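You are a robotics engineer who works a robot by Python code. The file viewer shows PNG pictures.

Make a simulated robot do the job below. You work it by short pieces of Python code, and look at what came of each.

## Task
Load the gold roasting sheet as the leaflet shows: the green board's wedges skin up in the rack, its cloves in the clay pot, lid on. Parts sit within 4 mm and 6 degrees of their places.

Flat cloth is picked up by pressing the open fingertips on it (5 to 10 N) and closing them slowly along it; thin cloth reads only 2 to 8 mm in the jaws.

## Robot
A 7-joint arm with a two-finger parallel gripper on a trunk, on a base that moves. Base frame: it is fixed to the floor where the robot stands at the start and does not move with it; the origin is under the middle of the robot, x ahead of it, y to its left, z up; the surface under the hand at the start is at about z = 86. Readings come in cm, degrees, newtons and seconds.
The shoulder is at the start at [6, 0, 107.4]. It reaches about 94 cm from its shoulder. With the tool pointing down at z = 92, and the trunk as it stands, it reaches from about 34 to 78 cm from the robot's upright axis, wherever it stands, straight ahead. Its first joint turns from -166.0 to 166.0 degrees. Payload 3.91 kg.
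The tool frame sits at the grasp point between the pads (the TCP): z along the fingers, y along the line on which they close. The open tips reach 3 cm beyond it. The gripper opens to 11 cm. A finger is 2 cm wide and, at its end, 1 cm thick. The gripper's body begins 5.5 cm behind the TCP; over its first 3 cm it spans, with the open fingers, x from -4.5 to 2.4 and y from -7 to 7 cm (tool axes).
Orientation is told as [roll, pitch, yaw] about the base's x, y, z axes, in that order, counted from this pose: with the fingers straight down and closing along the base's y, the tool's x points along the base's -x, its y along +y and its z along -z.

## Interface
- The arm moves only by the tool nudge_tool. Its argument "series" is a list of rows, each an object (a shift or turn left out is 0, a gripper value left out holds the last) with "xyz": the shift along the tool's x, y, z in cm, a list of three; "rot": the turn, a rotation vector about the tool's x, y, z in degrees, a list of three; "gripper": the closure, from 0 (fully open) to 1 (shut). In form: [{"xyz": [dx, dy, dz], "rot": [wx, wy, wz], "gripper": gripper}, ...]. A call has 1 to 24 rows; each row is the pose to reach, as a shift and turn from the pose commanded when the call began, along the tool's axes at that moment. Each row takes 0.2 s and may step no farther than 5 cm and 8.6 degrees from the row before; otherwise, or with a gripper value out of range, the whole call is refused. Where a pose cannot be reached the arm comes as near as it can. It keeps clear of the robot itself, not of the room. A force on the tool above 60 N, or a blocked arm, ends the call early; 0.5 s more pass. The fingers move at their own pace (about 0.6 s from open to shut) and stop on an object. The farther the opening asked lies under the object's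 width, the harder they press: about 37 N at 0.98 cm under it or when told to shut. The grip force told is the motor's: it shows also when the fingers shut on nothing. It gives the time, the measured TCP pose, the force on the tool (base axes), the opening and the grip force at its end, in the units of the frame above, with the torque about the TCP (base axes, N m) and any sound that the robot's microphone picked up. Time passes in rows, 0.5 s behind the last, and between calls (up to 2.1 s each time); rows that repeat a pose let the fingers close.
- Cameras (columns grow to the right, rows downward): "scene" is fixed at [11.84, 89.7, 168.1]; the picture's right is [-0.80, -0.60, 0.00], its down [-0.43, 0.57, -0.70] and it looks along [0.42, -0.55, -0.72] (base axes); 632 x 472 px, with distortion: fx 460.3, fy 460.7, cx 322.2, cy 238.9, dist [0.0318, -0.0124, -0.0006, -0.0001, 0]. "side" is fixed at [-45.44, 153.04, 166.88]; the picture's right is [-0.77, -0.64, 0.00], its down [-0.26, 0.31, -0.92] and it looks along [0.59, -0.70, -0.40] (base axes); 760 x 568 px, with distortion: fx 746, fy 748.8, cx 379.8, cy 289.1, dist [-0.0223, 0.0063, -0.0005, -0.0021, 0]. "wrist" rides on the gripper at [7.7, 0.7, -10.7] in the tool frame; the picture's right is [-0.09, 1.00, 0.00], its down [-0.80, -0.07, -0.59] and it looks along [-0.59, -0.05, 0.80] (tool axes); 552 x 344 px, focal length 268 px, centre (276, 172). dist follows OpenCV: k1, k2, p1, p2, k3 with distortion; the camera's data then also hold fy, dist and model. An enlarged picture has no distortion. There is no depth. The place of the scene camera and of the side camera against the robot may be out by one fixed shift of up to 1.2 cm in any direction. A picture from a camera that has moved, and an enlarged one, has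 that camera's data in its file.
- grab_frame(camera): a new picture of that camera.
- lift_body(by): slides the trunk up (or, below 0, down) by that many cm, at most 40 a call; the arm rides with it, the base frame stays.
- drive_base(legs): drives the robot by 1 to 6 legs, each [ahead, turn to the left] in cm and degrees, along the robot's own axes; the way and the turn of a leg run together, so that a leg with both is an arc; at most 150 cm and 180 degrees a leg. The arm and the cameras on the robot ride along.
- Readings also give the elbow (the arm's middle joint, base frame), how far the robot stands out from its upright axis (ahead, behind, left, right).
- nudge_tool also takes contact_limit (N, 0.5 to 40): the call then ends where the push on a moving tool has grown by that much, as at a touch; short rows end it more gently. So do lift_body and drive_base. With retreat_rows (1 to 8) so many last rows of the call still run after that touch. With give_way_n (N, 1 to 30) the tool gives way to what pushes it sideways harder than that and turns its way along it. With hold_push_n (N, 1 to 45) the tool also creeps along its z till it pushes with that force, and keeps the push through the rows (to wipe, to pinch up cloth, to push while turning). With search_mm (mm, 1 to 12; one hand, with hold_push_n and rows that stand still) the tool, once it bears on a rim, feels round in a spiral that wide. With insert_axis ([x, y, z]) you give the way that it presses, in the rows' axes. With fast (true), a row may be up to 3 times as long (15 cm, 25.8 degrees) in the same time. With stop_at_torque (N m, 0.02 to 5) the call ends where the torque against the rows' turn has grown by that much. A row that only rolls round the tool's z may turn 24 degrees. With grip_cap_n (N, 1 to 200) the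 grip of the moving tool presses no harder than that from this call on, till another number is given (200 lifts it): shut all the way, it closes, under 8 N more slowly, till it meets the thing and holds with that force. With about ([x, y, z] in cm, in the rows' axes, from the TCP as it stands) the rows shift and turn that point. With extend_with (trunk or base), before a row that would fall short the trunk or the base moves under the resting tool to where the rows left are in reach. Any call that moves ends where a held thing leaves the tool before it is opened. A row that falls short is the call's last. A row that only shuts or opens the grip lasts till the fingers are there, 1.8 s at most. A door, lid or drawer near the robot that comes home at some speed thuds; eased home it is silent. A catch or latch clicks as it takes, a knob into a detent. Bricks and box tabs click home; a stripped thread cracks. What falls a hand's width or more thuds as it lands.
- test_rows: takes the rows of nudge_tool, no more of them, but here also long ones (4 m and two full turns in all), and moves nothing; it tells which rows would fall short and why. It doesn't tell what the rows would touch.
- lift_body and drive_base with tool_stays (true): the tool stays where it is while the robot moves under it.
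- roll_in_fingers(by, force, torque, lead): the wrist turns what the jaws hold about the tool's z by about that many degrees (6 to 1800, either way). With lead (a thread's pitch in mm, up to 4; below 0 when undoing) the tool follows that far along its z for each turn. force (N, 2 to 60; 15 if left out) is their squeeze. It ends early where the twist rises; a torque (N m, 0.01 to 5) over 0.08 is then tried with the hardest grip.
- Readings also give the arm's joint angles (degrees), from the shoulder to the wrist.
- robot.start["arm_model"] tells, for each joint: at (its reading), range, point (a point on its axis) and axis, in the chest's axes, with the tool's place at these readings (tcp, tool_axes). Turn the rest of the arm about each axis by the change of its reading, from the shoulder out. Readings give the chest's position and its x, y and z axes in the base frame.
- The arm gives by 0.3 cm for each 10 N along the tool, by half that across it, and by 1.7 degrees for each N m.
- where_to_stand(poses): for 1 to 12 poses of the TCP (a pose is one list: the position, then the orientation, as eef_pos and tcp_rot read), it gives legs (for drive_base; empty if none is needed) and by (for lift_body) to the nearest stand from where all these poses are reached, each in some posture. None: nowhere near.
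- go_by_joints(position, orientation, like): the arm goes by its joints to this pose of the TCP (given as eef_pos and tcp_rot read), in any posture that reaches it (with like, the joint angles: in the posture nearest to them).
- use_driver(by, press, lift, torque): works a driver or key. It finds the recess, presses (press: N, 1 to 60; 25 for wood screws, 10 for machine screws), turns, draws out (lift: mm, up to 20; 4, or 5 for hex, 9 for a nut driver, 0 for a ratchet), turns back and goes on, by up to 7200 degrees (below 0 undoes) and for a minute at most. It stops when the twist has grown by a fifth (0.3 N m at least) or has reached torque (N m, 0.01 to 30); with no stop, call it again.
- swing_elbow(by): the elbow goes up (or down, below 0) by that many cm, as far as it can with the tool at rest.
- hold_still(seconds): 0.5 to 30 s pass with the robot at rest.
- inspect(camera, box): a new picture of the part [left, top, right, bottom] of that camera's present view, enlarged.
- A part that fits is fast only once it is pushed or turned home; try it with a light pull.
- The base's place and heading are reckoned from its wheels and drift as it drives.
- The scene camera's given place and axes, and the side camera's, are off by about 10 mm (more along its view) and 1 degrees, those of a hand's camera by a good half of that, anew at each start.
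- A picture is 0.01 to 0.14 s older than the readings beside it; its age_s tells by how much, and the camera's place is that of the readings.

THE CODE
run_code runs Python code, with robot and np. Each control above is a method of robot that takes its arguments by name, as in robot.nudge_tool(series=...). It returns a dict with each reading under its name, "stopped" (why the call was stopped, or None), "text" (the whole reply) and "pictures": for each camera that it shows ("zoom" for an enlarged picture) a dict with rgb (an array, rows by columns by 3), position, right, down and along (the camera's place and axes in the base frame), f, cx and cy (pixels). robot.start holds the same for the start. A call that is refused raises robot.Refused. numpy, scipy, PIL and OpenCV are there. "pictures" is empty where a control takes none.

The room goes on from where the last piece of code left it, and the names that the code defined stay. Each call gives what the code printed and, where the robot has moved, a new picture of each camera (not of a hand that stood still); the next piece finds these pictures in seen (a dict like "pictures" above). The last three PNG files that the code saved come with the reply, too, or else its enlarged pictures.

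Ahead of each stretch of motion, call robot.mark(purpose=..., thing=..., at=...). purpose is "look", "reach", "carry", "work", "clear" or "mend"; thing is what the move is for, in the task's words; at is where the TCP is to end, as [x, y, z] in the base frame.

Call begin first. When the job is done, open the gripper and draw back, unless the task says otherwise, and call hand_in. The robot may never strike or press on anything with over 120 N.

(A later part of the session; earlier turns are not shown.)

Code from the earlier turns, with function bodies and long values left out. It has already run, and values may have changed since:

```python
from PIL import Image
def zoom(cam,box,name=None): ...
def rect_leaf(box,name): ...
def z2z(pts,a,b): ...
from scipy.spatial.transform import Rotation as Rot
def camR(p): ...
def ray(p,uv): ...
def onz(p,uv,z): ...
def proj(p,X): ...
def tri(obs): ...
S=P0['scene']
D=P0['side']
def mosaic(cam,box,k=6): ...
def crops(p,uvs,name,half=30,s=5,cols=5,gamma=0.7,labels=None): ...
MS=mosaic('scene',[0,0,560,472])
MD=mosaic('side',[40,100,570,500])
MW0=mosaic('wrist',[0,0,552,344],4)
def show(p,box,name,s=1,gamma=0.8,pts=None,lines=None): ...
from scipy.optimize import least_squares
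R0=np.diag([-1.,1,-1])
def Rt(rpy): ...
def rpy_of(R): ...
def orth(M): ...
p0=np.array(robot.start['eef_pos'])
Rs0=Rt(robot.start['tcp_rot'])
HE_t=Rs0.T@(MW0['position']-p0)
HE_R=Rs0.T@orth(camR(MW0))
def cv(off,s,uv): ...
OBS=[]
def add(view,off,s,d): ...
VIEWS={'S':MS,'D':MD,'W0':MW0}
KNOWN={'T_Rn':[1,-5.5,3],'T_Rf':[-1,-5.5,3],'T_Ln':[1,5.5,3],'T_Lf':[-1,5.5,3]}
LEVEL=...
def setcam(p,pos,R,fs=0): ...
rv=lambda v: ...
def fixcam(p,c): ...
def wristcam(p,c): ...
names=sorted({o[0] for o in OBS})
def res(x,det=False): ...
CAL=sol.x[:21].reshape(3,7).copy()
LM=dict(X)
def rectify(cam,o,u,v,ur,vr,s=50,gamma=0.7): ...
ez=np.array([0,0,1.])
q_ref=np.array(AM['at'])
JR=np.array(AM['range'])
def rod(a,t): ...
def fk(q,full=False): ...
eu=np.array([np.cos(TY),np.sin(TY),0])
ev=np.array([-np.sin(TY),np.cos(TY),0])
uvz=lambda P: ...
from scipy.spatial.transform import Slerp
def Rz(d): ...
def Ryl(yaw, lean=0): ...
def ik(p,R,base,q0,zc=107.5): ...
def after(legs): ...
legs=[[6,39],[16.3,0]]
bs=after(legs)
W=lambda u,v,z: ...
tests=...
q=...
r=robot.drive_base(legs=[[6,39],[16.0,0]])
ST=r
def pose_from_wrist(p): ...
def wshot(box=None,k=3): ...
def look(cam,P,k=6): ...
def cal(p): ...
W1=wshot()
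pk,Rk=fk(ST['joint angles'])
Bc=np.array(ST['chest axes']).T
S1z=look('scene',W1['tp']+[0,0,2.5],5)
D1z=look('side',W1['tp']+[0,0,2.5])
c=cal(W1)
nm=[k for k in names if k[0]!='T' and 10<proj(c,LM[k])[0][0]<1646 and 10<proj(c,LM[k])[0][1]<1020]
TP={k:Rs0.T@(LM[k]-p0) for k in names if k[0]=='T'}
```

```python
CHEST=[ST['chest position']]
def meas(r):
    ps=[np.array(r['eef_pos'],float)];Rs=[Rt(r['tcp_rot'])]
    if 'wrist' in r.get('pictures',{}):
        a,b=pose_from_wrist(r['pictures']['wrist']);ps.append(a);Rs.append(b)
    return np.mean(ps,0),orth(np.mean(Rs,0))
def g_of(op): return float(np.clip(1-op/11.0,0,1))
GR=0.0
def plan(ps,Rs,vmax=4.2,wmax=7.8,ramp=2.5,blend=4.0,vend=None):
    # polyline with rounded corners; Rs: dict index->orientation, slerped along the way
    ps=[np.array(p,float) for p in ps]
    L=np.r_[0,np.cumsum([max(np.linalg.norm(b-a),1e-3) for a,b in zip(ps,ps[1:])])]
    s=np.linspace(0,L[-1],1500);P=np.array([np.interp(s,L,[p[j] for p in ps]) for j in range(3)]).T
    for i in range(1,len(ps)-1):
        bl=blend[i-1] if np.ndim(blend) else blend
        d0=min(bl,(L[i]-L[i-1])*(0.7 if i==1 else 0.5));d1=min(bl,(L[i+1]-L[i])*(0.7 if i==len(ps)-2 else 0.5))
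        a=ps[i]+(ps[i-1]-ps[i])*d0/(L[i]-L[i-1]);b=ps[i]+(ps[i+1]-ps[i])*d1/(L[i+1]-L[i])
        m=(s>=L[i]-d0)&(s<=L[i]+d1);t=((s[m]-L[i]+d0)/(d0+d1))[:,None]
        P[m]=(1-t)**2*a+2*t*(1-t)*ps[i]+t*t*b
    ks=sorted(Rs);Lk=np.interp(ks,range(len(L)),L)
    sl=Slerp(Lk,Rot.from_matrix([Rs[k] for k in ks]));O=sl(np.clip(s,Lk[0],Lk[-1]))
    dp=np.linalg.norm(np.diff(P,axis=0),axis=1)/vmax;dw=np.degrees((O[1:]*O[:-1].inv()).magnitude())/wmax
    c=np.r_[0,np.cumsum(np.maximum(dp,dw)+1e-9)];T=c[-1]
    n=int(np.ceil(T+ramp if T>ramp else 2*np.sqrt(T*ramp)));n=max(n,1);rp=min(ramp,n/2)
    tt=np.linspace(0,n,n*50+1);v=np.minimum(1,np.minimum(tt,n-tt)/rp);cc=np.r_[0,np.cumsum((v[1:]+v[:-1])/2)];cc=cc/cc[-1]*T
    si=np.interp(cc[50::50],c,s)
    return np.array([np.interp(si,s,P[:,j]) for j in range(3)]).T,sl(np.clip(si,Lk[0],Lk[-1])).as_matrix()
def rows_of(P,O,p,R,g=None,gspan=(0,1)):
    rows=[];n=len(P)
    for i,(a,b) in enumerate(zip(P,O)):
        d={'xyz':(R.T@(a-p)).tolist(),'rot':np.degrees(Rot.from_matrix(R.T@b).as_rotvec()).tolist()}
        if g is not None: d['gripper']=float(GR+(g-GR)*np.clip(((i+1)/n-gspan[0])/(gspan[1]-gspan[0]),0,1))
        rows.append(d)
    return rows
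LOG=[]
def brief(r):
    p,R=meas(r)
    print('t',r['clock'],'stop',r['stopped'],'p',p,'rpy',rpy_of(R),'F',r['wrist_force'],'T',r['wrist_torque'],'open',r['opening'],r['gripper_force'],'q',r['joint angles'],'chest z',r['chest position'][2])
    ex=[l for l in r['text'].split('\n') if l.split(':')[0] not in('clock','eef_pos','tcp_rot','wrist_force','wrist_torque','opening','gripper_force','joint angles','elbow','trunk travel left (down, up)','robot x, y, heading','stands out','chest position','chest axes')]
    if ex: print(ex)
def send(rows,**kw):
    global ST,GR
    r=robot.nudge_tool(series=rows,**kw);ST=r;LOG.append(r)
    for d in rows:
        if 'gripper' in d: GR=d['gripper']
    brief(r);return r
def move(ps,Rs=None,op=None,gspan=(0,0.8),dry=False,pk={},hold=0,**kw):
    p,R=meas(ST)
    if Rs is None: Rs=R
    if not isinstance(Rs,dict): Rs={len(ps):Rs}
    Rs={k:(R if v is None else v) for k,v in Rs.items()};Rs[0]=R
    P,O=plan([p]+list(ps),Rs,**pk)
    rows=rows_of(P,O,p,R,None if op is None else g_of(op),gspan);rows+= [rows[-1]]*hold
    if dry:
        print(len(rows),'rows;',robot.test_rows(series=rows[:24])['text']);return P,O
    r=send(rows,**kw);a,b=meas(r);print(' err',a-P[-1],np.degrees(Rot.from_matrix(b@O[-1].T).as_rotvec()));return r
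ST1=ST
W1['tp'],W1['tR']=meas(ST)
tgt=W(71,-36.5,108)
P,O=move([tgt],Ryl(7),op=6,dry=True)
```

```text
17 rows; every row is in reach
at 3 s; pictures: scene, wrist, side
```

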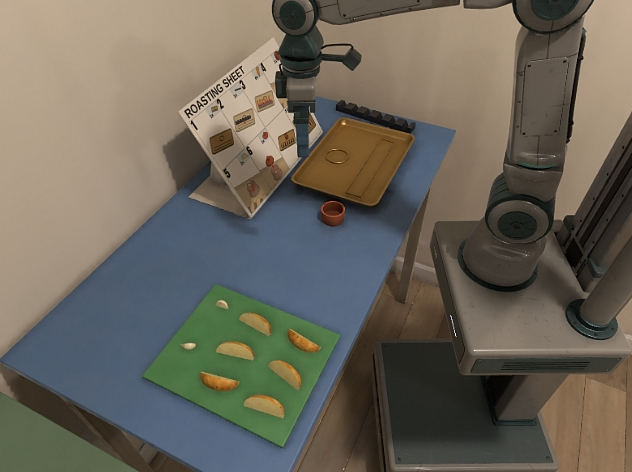

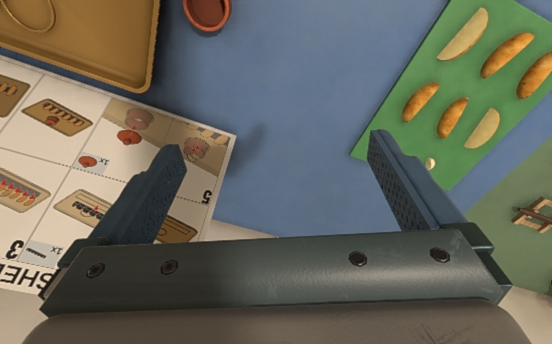

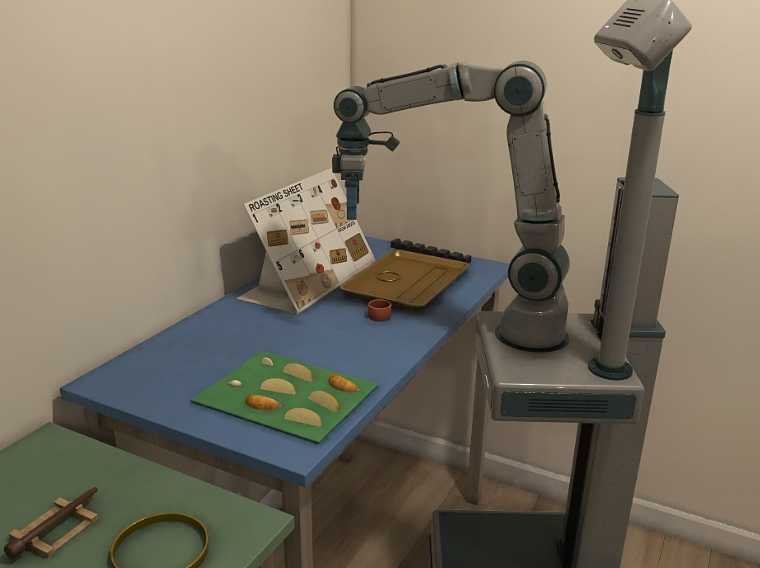

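```python
robot.mark(purpose="reach",thing="rack",at=tgt.tolist())
r=move([tgt],Ryl(7),op=6.5)
W2=wshot([60,0,500,260],4);W2['tp'],W2['tR']=meas(ST)
S2z=look('scene',W2['tp']+[0,0,2.5]);D2z=look('side',W2['tp']+[0,0,2.5])
show(W2,[0,0,1760,1040],'c.png',0.9)
```

```text
t 7.1 stop None p [ 77.24 -20.54 108.03] rpy [-0.2  0.   7. ] F [0.1, -0.1, 0.9] T [0.02, 0.03, 0.01] open 6.38 0.0 q [66.0, 47.3, -14.1, 53.0, 10.3, 80.6, -45.4] chest z 107.36
["joints allow a turn about the tool's z of: [230.0, -140.0]"]
 err [ 0.06 -0.14  0.03] [-0.2  -0.02  0.  ]
at 7 s; pictures: scene, wrist, side, c.png
```

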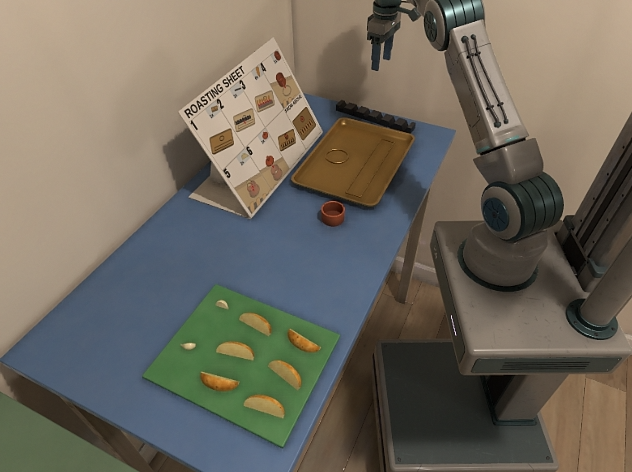

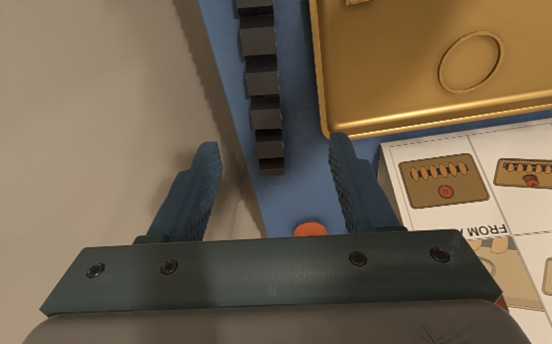

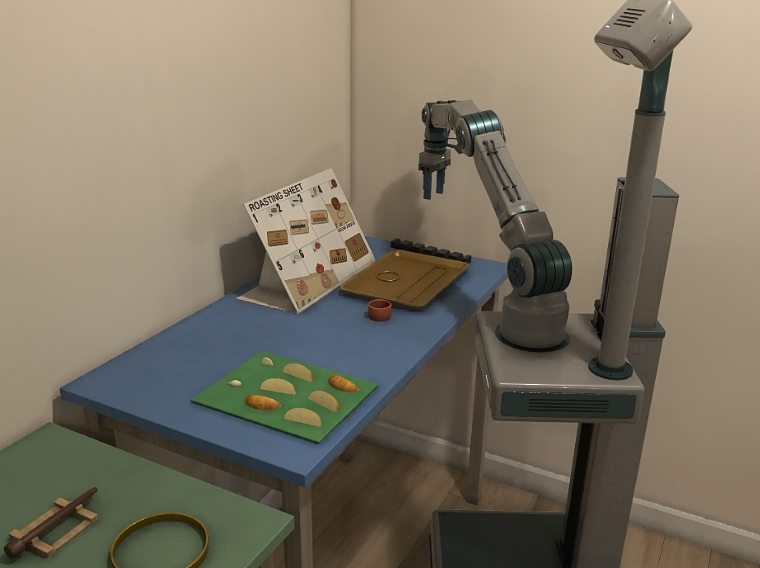

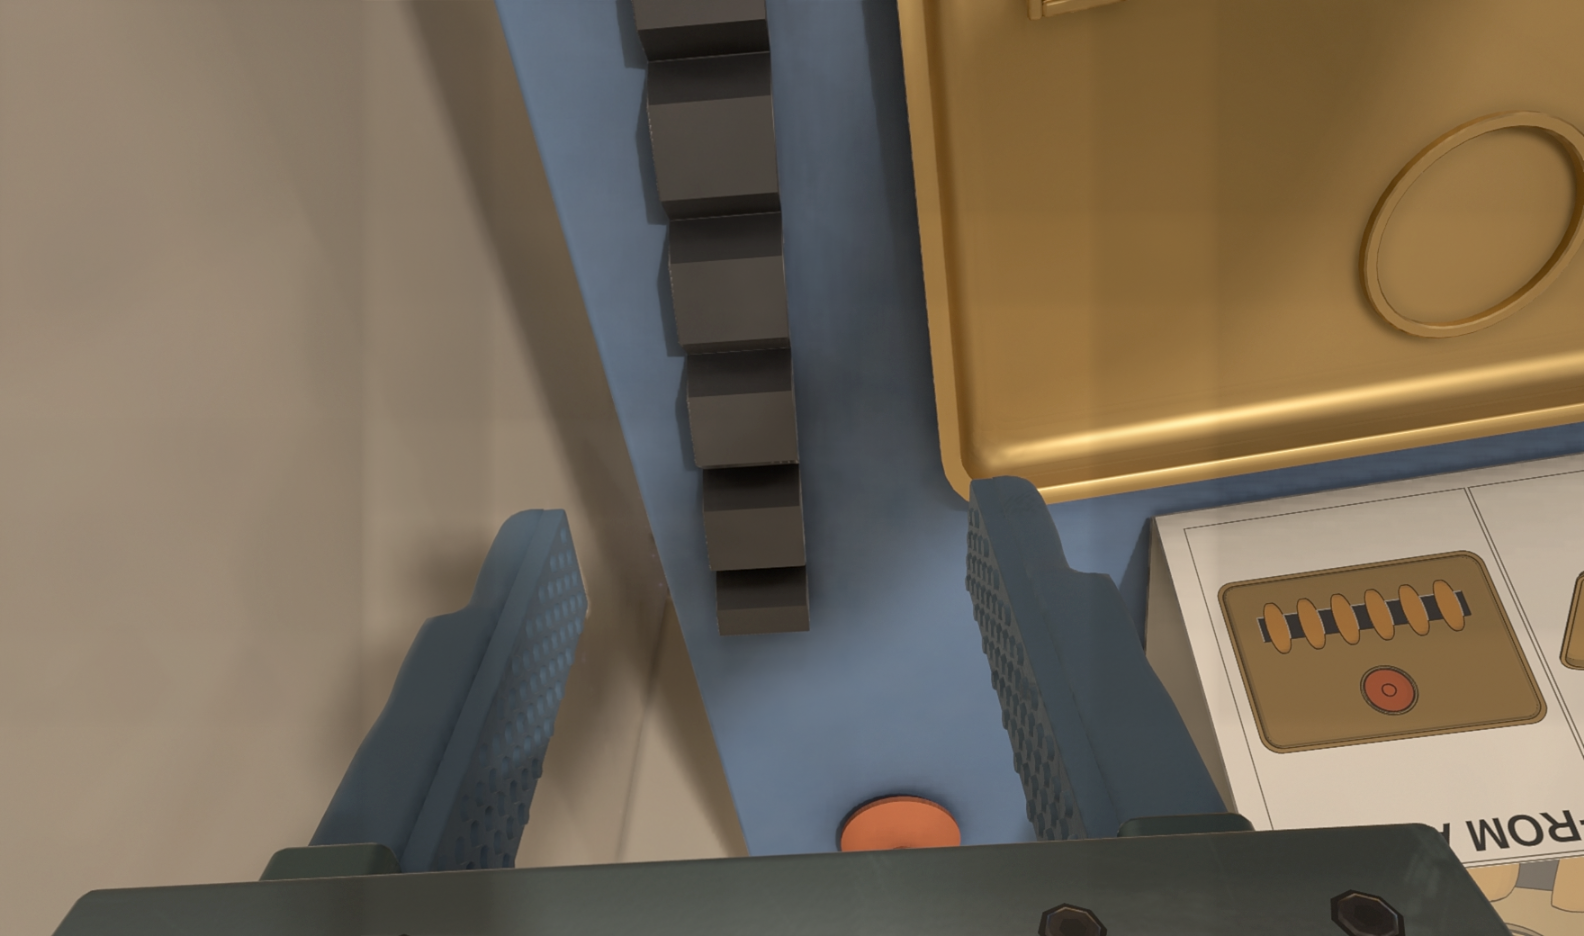

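```python
def addc(view,d,half=25,s=5):
    # d: name -> (centre u, centre v, x in tile, y in tile)
    for k,(u0,v0,x,y) in d.items(): OBS.append((k,view,(u0-half+(x%(2*half*s))/s,v0-half+(y%(2*half*s))/s)))
addc('W1',dict(B0=(1438,15,649,156),C0=(1401,288,894,156),E0=(1468,319,389,396),g2=(329,283,1417,416),g3=(122,213,180,671),gBL=(684,405,412,658),lBL=(703,402,657,649),m2=(204,494,1176,663)))
add('W2',(0,0),0.9,dict(rF_L=(809,630),rF_R=(720,635),gBR=(1184,529),g3=(1467,488),lBR=(1153,519),oFR=(1029,18)))
VIEWS.update(W1=W1,W2=W2,S2=S2z,D2=D2z,S1=S1z,D1=D1z)
ks=['T_s1','T_s2','T_s3','T_s4']
show(S2z,[150,80,480,400],'a.png',3,pts=[proj(cal(S2z),W2['tp']+W2['tR']@TP[t])[0] for t in ks])
show(D2z,[220,120,550,450],'b.png',3,pts=[proj(cal(D2z),W2['tp']+W2['tR']@TP[t])[0] for t in ks])
```

```text
at 7 s; pictures: a.png, b.png
```

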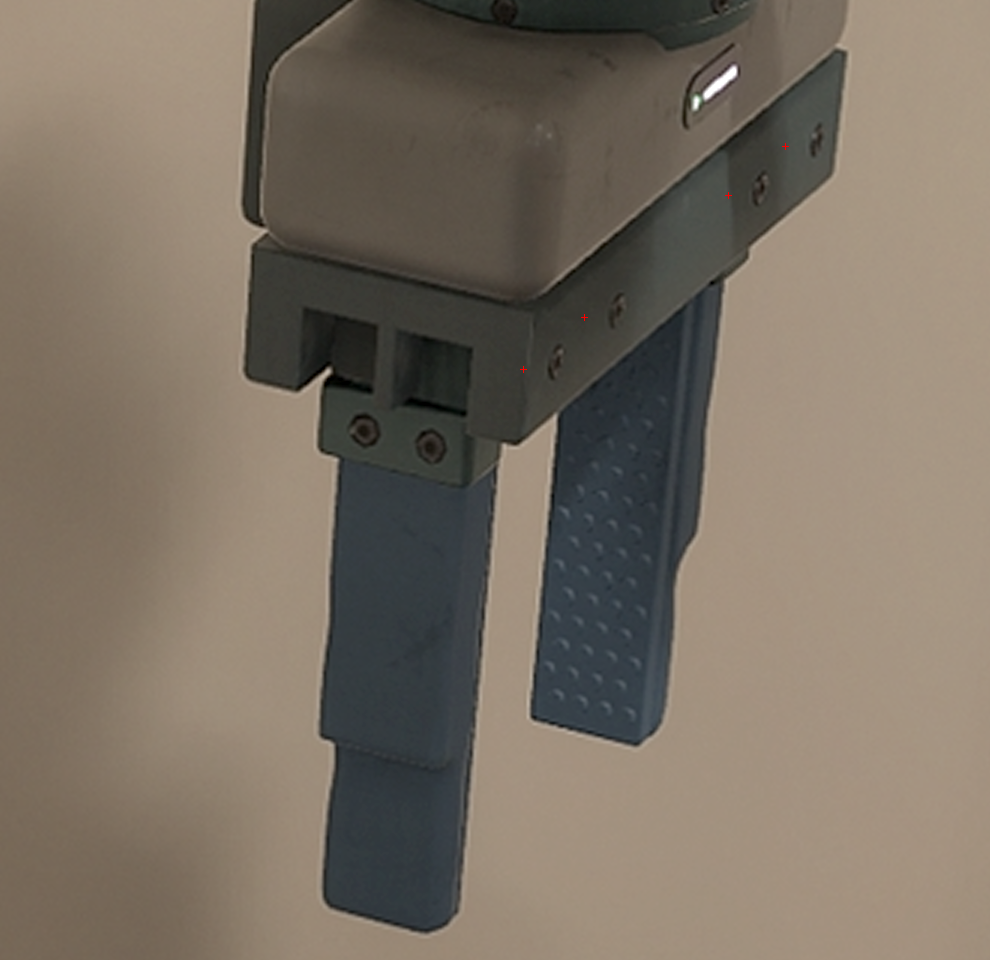

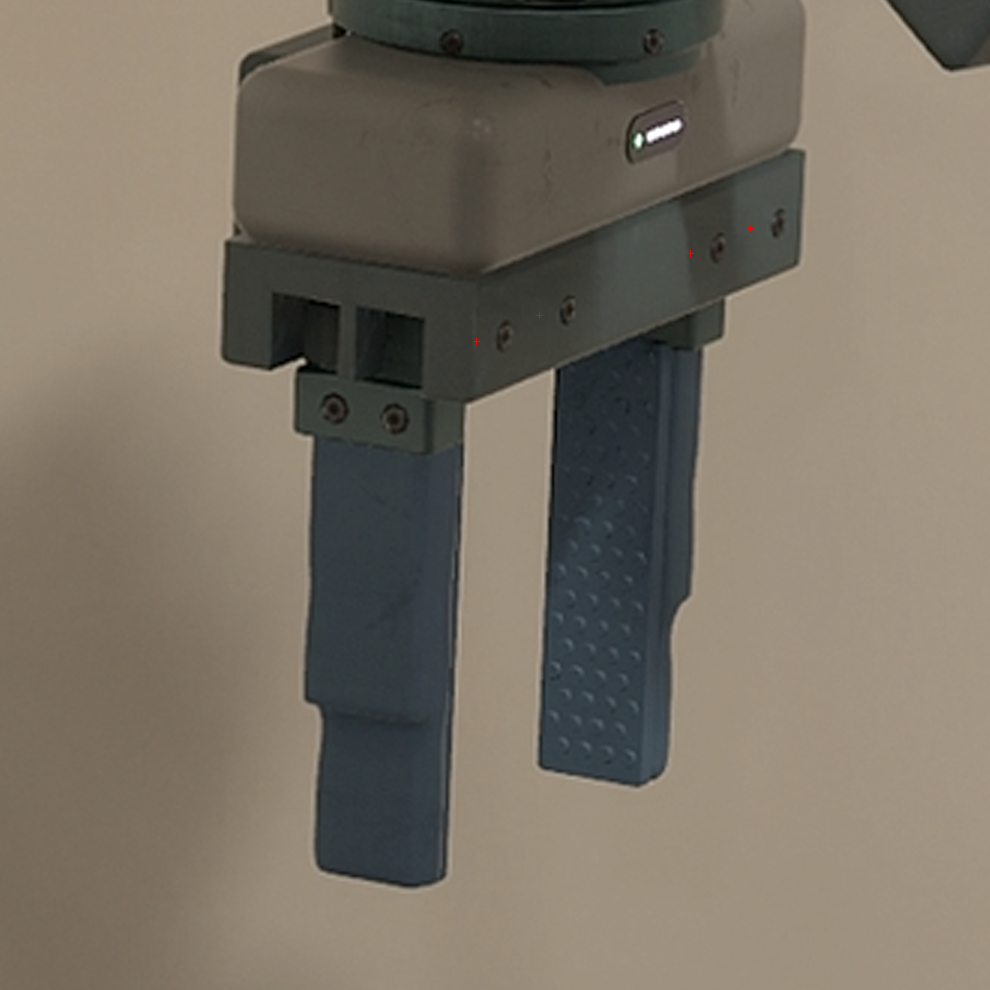

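```python
add('S2',(150,80),3,dict(T_s1=(818,140),T_s2=(761,189),T_s3=(617,311),T_s4=(556,363)))
add('D2',(220,120),3,dict(T_s1=(779,223),T_s2=(719,248),T_s3=(569,311),T_s4=(505,337)))
POSES={0:(p0,Rs0),1:(W1['tp'],W1['tR']),2:(W2['tp'],W2['tR'])}
VP={'S':0,'D':0,'W0':0,'W1':1,'S1':1,'D1':1,'W2':2,'S2':2,'D2':2}
LM0=dict(LM);LM.update(TP)
def bundle(verbose=True):
    global CAL,LM,PF
    names=sorted({o[0] for o in OBS});pk=sorted(POSES);npz=len(pk)
    for n in names:
        if n not in LM: LM[n]=tri([(cal(VIEWS[v]),uv) for k,v,uv in OBS if k==n])[0]
    byv={}
    for k,v,uv in OBS: byv.setdefault(v,[]).append((k,uv))
    def res(x,det=False):
        C=x[:21].reshape(3,7);dr=x[21:24];pn=x[24:24+6*npz].reshape(-1,6);X=dict(zip(names,x[24+6*npz:].reshape(-1,3)))
        PF={}
        for i,k in enumerate(pk):
            p,R=POSES[k];p=p+pn[i,:3];R=rv(pn[i,3:])@R
            if k==0: p=Rz(dr[2])@p+[dr[0],dr[1],0];R=Rz(dr[2])@R
            PF[k]=(p,R)
        r=[];dd=[]
        for v,ob in byv.items():
            V=VIEWS[v];p,R=PF[VP[v]]
            c=wristcam(dict(V,tp=p,tR=R),C[2]) if V['cam']=='wrist' else fixcam(V,C[0 if V['cam']=='scene' else 1])
            e=proj(c,[p+R@X[k] if k[:2]=='T_' else X[k] for k,_ in ob])-[uv for _,uv in ob]
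            r.append(e.ravel());dd+=[(v,k,ee) for (k,_),ee in zip(ob,e)]
        if det: return C,dr,pn,X,PF,dd
        r+=[(C/[[1.3,1.3,1.3,1,1,1,.3]]*1)[:2].ravel(),C[2]/[.5,.5,.5,.6,.6,.6,.3],dr/[1,1,1],(pn/[.06,.06,.06,.08,.08,.08]).ravel()]
        for k,t in KNOWN.items(): r.append((X[k]-t)/0.04)
        ts=[X['T_s%d'%i] for i in(1,2,3,4)]
        r.append(np.array([ts[0][1]+ts[3][1],ts[1][1]+ts[2][1]]+[ts[i][j]-ts[0][j] for i in(1,2,3) for j in (0,2)])/0.01)
        for g in LEVEL:
            z=np.array([X[k][2] for k in g]);r.append((z-z.mean())/0.03)
        return np.concatenate(r)
    s=least_squares(res,np.r_[CAL.ravel(),np.zeros(3+6*npz),np.ravel([LM[n] for n in names])],loss='soft_l1',f_scale=2,x_scale='jac')
    C,dr,pn,X,PF,dd=res(s.x,True);CAL=C.copy();LM=dict(LM,**X)
    if verbose: print(s.cost,'\n',C,'\ndrift',dr,'\n',pn,[d for d in dd if np.linalg.norm(d[2])>1.5])
bundle()
for k in ['oFL','oFR','oNL','oNR','rF_L','rF_R','rN_L','rN_R','rF_Lb','ring','pot','A0','F0','T_s1','T_Rn']: print(k,LM[k],LM[k]-LM0[k] if k[0]!='T' else '')
rc=np.mean([LM[k] for k in['rF_L','rF_R','rN_L','rN_R']],0);d=LM['rF_L']+LM['rF_R']-LM['rN_L']-LM['rN_R'];ryaw=np.degrees(np.arctan2(d[1],d[0]));print('rack',rc,ryaw)
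oc=np.mean([LM[k] for k in['oFL','oFR','oNL','oNR']],0);d=LM['oFL']+LM['oNL']-LM['oFR']-LM['oNR'];oyaw=np.degrees(np.arctan2(d[1],d[0]));print('outline',oc,oyaw)
cW2=cal(dict(W2,tp=PF[2][0],tR=PF[2][1]))
for uv in[(840,840),(961,838),(900,799),(901,848)]: print(uvz(onz(cW2,np.array(uv)/.9,86.9)))
cS,cD,cW0=cal(MS),cal(MD),cal(dict(MW0,tp=PF[0][0],tR=PF[0][1]))
ov=Rz(oyaw)[:,0];ou=Rz(oyaw-90)[:,0]
Image.fromarray(np.vstack([np.hstack([rectify(c,oc,-ov,ou,ur,(-2.6,2.6),80,0.8) for ur in[(-14.5,-9.5),(-2.5,2.5),(9.5,14.5)]]) for c in(cS,cD,cW0)])).save('a.png')
```

```text
38.64451394199904 
 [[ 0.53 -0.07 -1.67  0.49  0.4   0.89 -0.09]
 [-0.77  0.19 -0.9  -0.94  0.6  -0.11  0.07]
 [ 0.79  0.07 -0.11  0.35  0.66 -0.33 -0.09]] 
drift [0.17 0.05 0.11] 
 [[ 0.    0.   -0.    0.01 -0.03  0.  ]
 [ 0.04 -0.02 -0.02 -0.03 -0.05  0.04]
 [-0.04  0.02  0.02 -0.03  0.07  0.01]] [('S', 'oFR', array([-0.45, -1.55])), ('S', 'oNL', array([-1.08,  1.14])), ('D', 'oFR', array([-1.3, -1.2])), ('W0', 'oFR', array([-1.19, -1.21]))]
oFL [64.73 12.87 86.58] [ 0.21  0.41 -0.27]
oFR [ 70.7  -13.74  86.56] [ 0.41  0.15 -0.3 ]
oNL [60.28 11.86 86.62] [ 0.19  0.38 -0.29]
oNR [ 66.3  -14.71  86.59] [ 0.32  0.18 -0.28]
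rF_L [ 91.5  -18.8   87.98] [ 0.4   0.37 -0.24]
rF_R [ 91.91 -22.33  87.98] [ 0.45  0.3  -0.25]
rN_L [ 65.3  -21.78  87.98] [ 0.33  0.14 -0.25]
rN_R [ 65.69 -25.33  87.99] [ 0.35  0.1  -0.25]
rF_Lb [ 91.48 -18.88  85.94] [ 0.48  0.29 -0.28]
ring [75.83  1.43 86.64] [ 0.32  0.36 -0.27]
pot [61.57 22.32 89.3 ] [ 0.15  0.47 -0.23]
A0 [50.92 57.59 86.63] [-0.06  0.72 -0.2 ]
F0 [37.81 68.07 86.63] [-0.18  0.75 -0.19]
T_s1 [ 2.28 -4.59 -6.35] 
T_Rn [ 0.96 -5.54  3.  ] 
rack [ 78.6  -22.06  87.98] 6.496561714577164
outline [65.5  -0.93 86.59] 102.70201509571167
[ 98.92 -38.64  86.9 ]
[ 99.74 -32.83  86.9 ]
[ 96.56 -35.46  86.9 ]
[ 99.98 -35.77  86.9 ]
at 7 s; pictures: a.png
```

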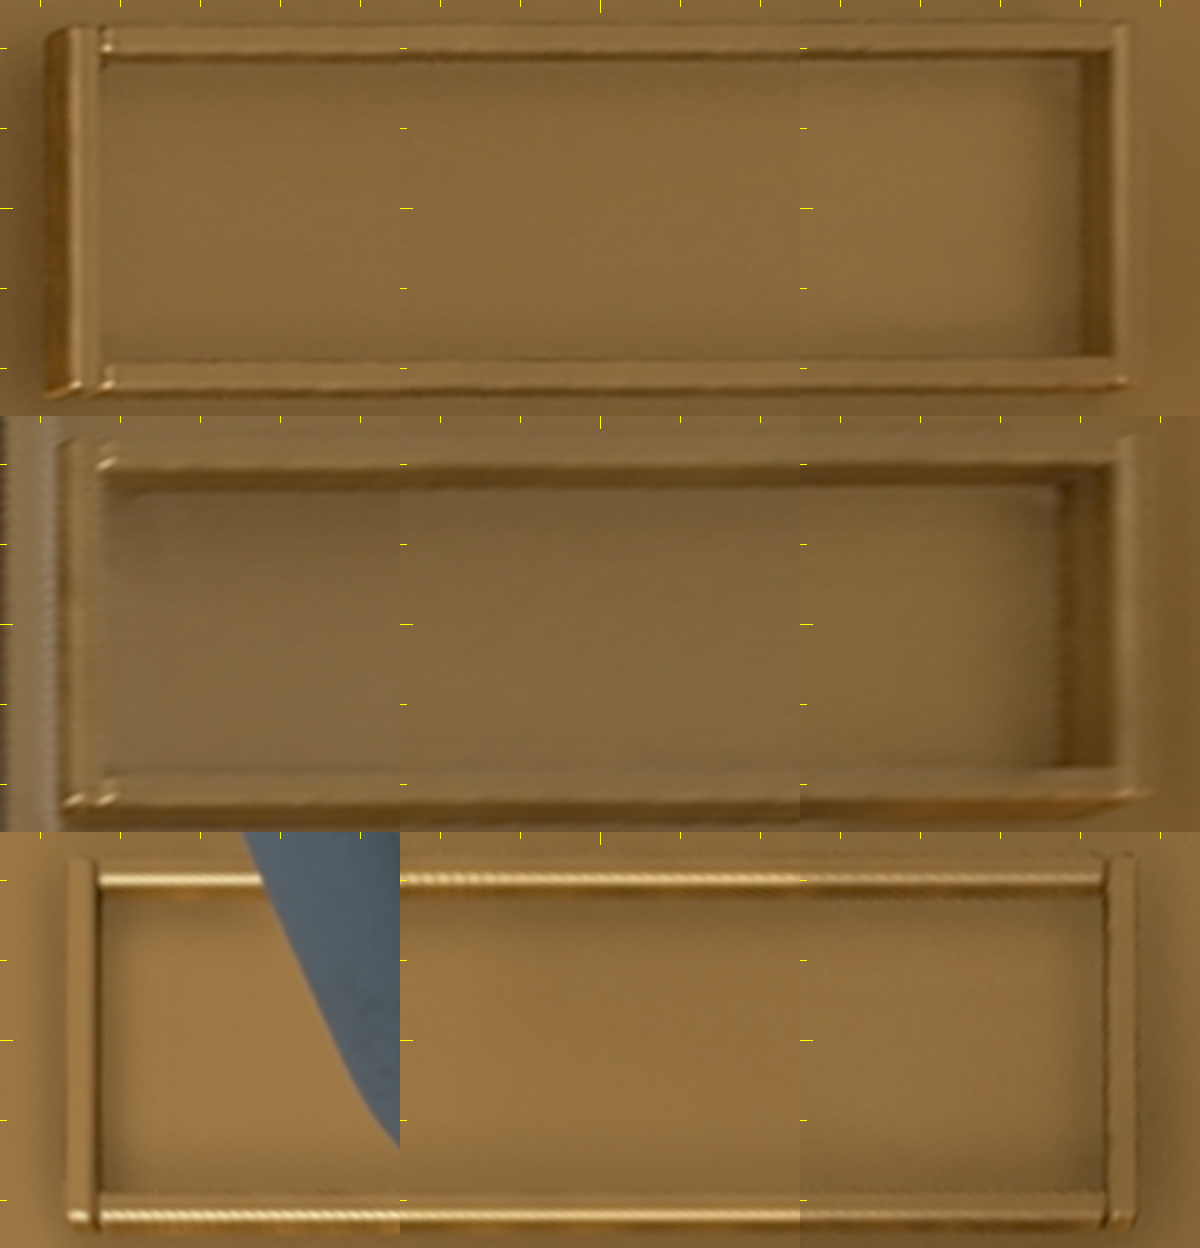

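```python
oc=oc-0.05*ov+0.025*ou
g=np.array([rc[0],rc[1],89.55])
robot.mark(purpose="reach",thing="rack",at=g.tolist())
r=move([g+[0,0,5],g],{1:Ryl(ryaw),2:Ryl(ryaw)},op=5.4,pk=dict(vmax=3.2,ramp=3),grip_cap_n=40)
def boxlines(c,yaw,L,Wd,z0,z1):
    R=Rz(yaw);o=[]
    cs=[np.r_[c[:2],0]+R@[a*L/2,b*Wd/2,0] for a,b in[(1,1),(1,-1),(-1,-1),(-1,1),(1,1)]]
    for z in{z0,z1}: o.append(np.array(cs)+[0,0,z])
    return o
def racklines(c,R):
    xs=[(-13.2,-2),(-13.2,0)]
    for i in range(6):
        x=(i-2.5)*4.4;xs+=[(x-.94,0),(x,-1.56),(x+.94,0)]
    xs+=[(13.2,0),(13.2,-2),(-13.2,-2)]
    o=[np.array([[x,y,z] for x,z in xs]) for y in(-1.8,1.8)]+[np.array([[x,-1.8,0],[x,1.8,0]]) for x,z in xs if z==0]
    return [l@R.T+c for l in o]
def fingerlines(p,R,op):
    return [np.array([[1,s*op/2,-3],[1,s*op/2,3],[-1,s*op/2,3],[-1,s*op/2,-3]])@R.T+p for s in(1,-1)]+[np.array([[1,s*op/2,3],[1,s*(op/2+1),3],[-1,s*(op/2+1),3],[-1,s*op/2,3]])@R.T+p for s in(1,-1)]
def over(p,lines,name,s=1,box=None,gamma=0.7):
    c=cal(p);h,w=p['rgb'].shape[:2]
    ls=[]
    for l in lines:
        l=np.array(l)
        if len(l)<30: l=np.vstack([np.linspace(a,b,8) for a,b in zip(l,l[1:])])
        l=l[(l-c['position'])@c['along']>1.5]
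        if len(l)>1: ls.append(proj(c,l))
    show(p,box or [0,0,w,h],name,s,gamma,lines=ls)
def wnow(box=None,k=3):
    m=wshot(box,k);m['tp'],m['tR']=meas(ST);return m
W3=wnow([92,0,460,250],3);p,R=meas(ST)
over(W3,racklines(rc,Rz(ryaw))+fingerlines(p,R,ST['opening']),'a.png',1.3)
S3z=look('scene',p);over(S3z,racklines(rc,Rz(ryaw))[1:2]+fingerlines(p,R,ST['opening']),'b.png',2)
```

```text
t 9.4 stop None p [ 78.42 -21.84  89.65] rpy [ 0.2 -0.1  6.7] F [-0.5, 0.3, -1.2] T [0.0, 0.02, 0.01] open 5.4 0.1 q [67.2, 60.3, -12.1, 58.4, 12.0, 62.4, -46.7] chest z 107.36
["joints allow a turn about the tool's z of: [240.0, -150.0]"]
 err [-0.18  0.22  0.1 ] [ 0.21 -0.08  0.2 ]
at 9 s; pictures: scene, wrist, side, a.png, b.png
```

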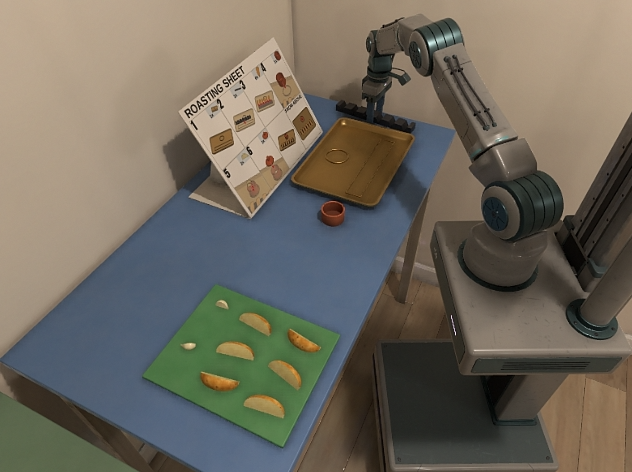

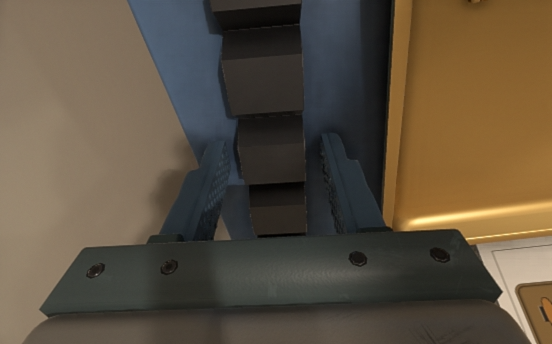

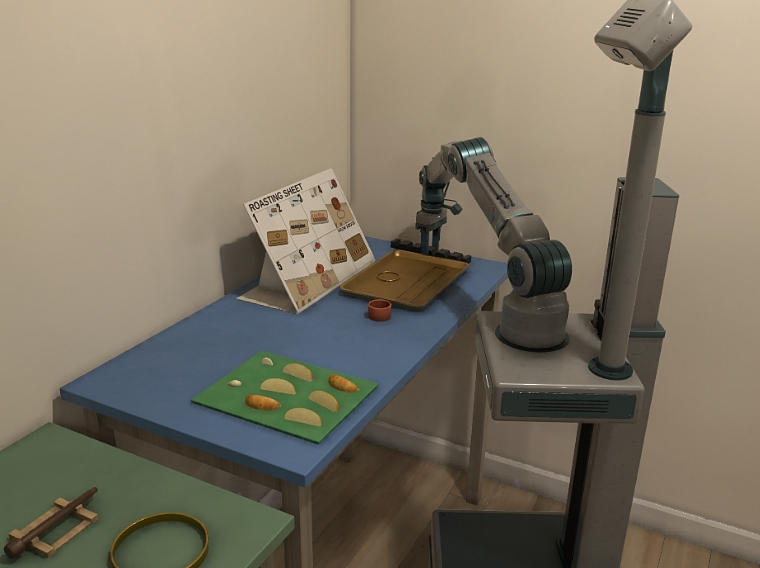

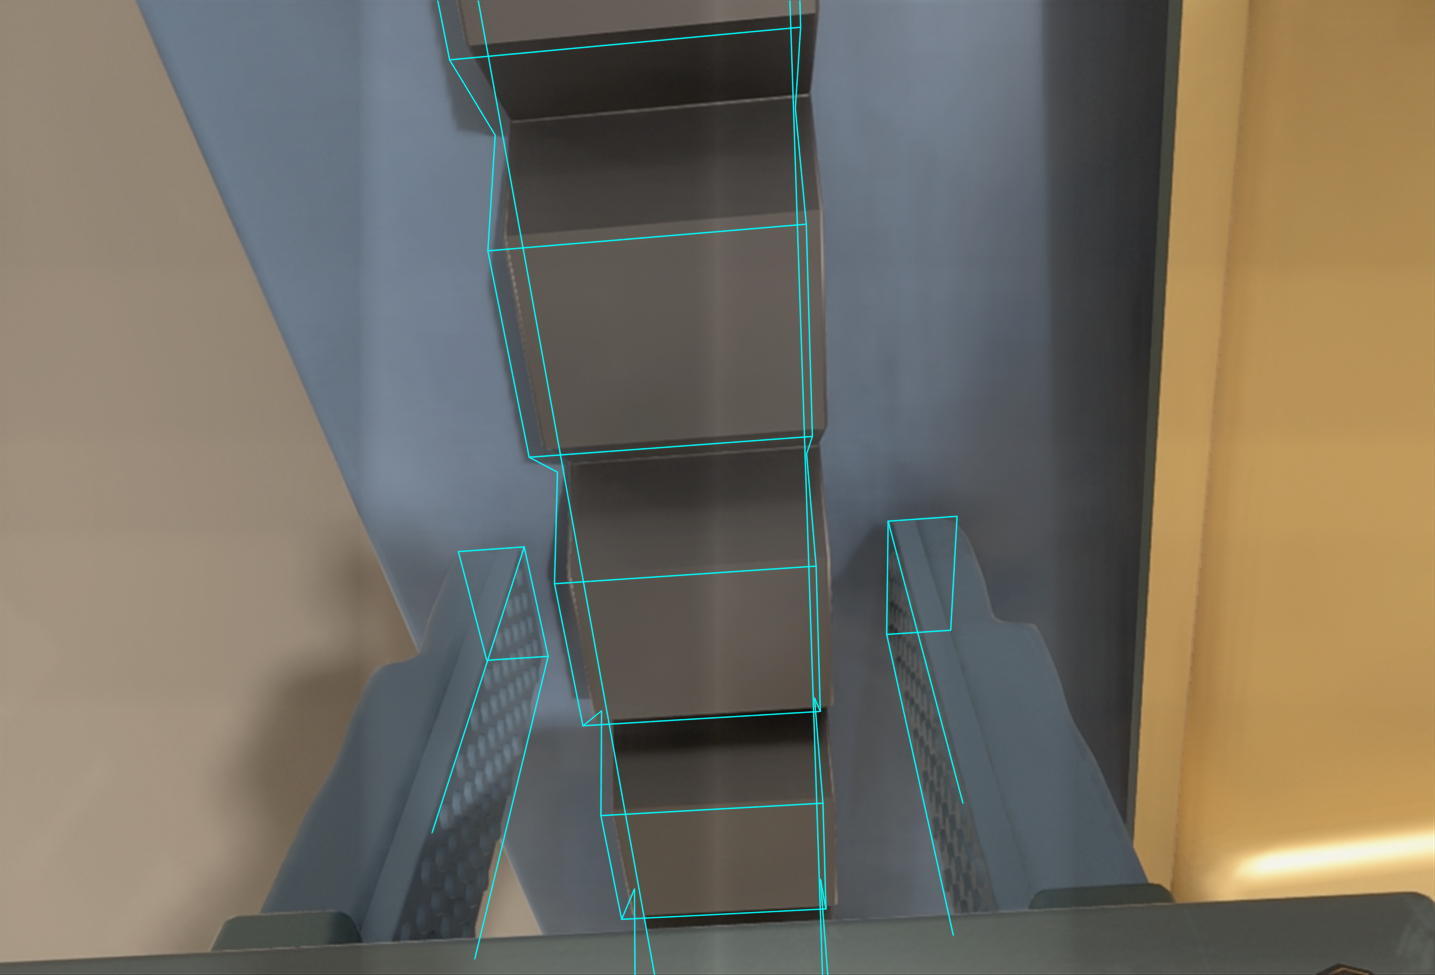

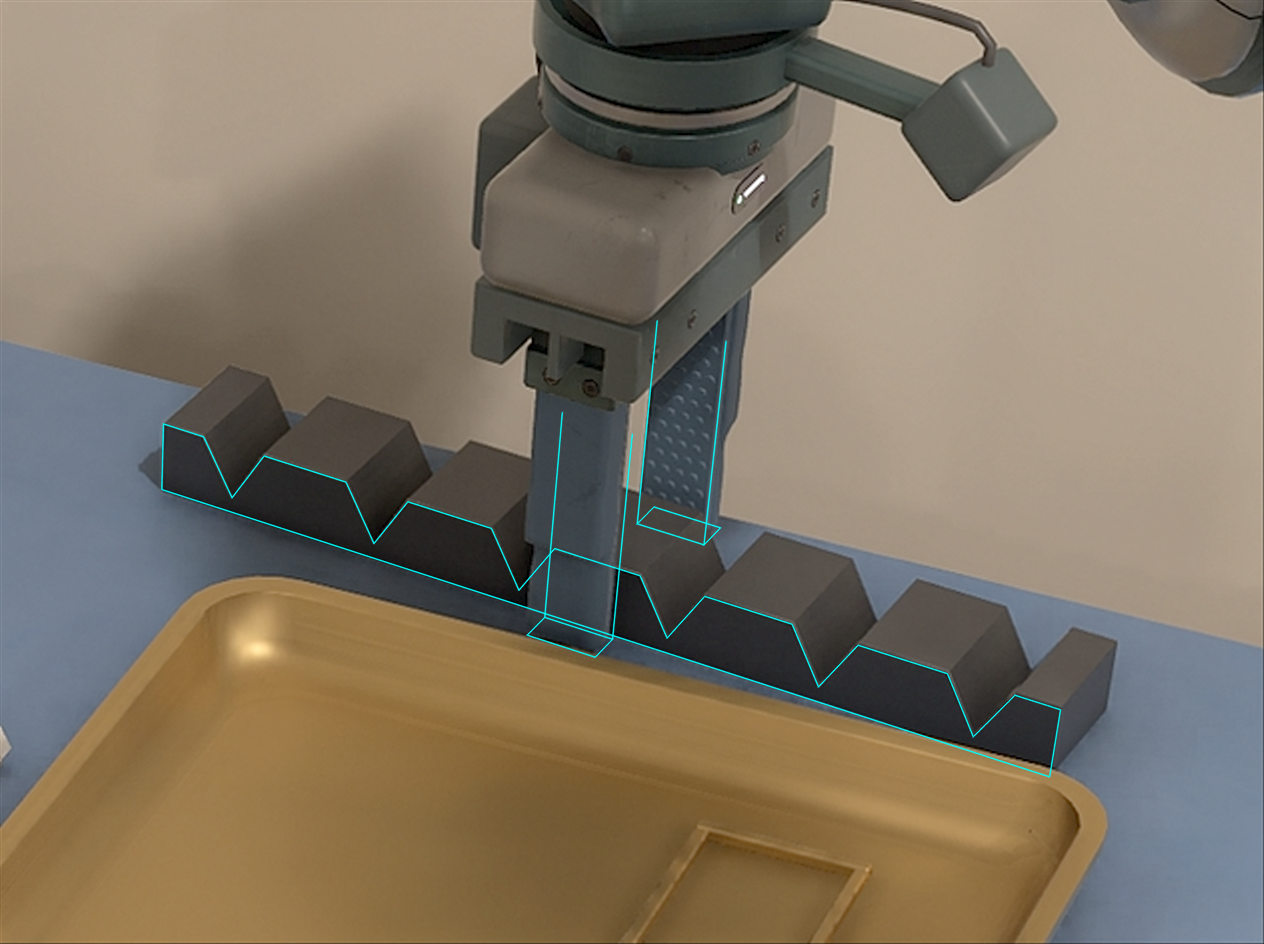

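```python
r=send([{'gripper':1.0}],grip_cap_n=40)
if 3.1<r['opening']<3.8:
    p,R=meas(ST)
    h=np.array([oc[0],oc[1],91.2])
    robot.mark(purpose="carry",thing="rack",at=[oc[0],oc[1],89.9])
    r=move([p+[0,0,5.5],h+[0,0,4],h],{0.6:None,2.3:Ryl(oyaw),3:Ryl(oyaw)},pk=dict(vmax=3,blend=2.5))
```

```text
t 10.2 stop None p [ 78.43 -21.88  89.61] rpy [ 0.2 -0.1  6.7] F [-0.4, -0.6, -0.3] T [-0.01, 0.01, 0.01] open 3.56 36.7 q [67.2, 60.3, -12.1, 58.3, 12.0, 62.4, -46.7] chest z 107.36
['mean force: [-0.29, 0.0, 0.54]', "joints allow a turn about the tool's z of: [240.0, -150.0]"]
t 14.0 stop None p [65.72 -0.84 91.01] rpy [ -0.1  -0.3 102.3] F [0.7, -0.4, -5.3] T [-0.03, -0.01, 0.01] open 3.56 36.8 q [67.7, 31.6, 9.5, 113.5, -8.1, 35.7, -116.4] chest z 107.36
["joints allow a turn about the tool's z of: [350.0, -100.0]"]
 err [ 0.18  0.13 -0.19] [ 0.31 -0.03 -0.4 ]
at 14 s; pictures: scene, wrist, side
```

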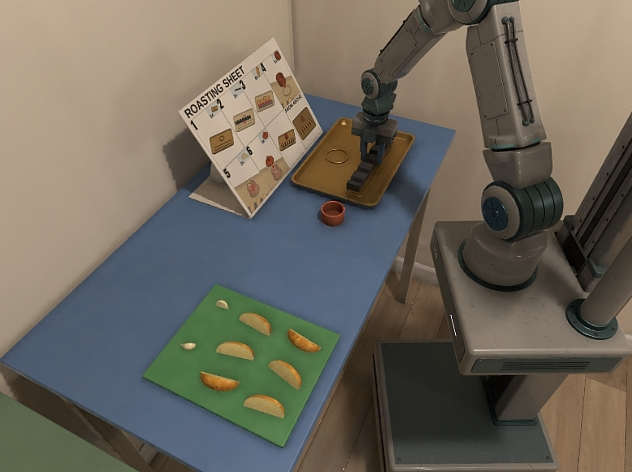

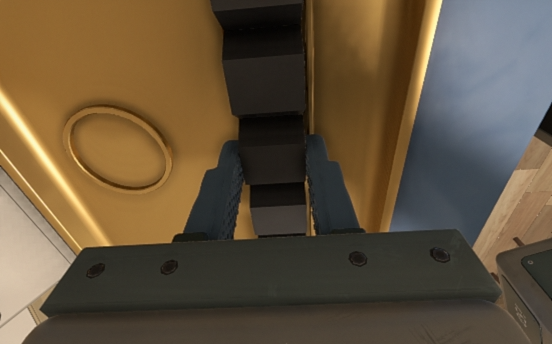

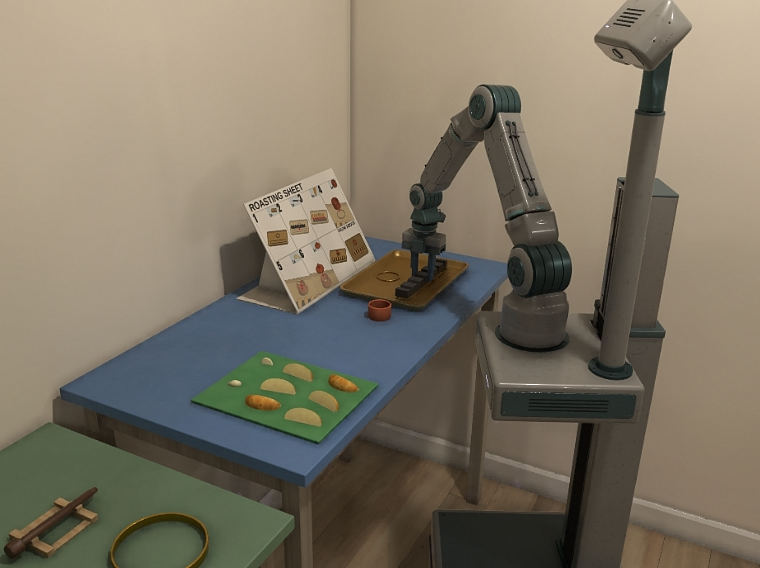

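```python
p,R=meas(ST)
S4z=look('scene',oc+[0,0,2.5]);D4z=look('side',oc+[0,0,4]);W4=wnow([30,0,490,250],3)
rack_c=p+[0,0,87.98-89.62];Rr=R@R0.T
seat=boxlines(oc,oyaw,26.7,3.9,86.59,86.59)+boxlines(oc,oyaw,27.45,4.65,86.59,86.59)
over(S4z,racklines(rack_c,Rr)[1:]+seat[1:],'a.png',2.6,[100,0,540,472],0.6)
over(D4z,racklines(rack_c,Rr)[1:]+seat[1:],'b.png',2.6,[150,60,610,500],0.6)
def circle(c,r,z=None,n=72):
    t=np.linspace(0,2*np.pi,n+1);return np.c_[c[0]+r*np.cos(t),c[1]+r*np.sin(t),np.full(n+1,c[2] if z is None else z)]
over(W4,racklines(rack_c,Rr)[2:]+seat[1:]+[circle(LM['ring'],3.35),circle(LM['ring'],3.0)],'c.png',1.1)
```

```text
at 14 s; pictures: a.png, b.png, c.png
```

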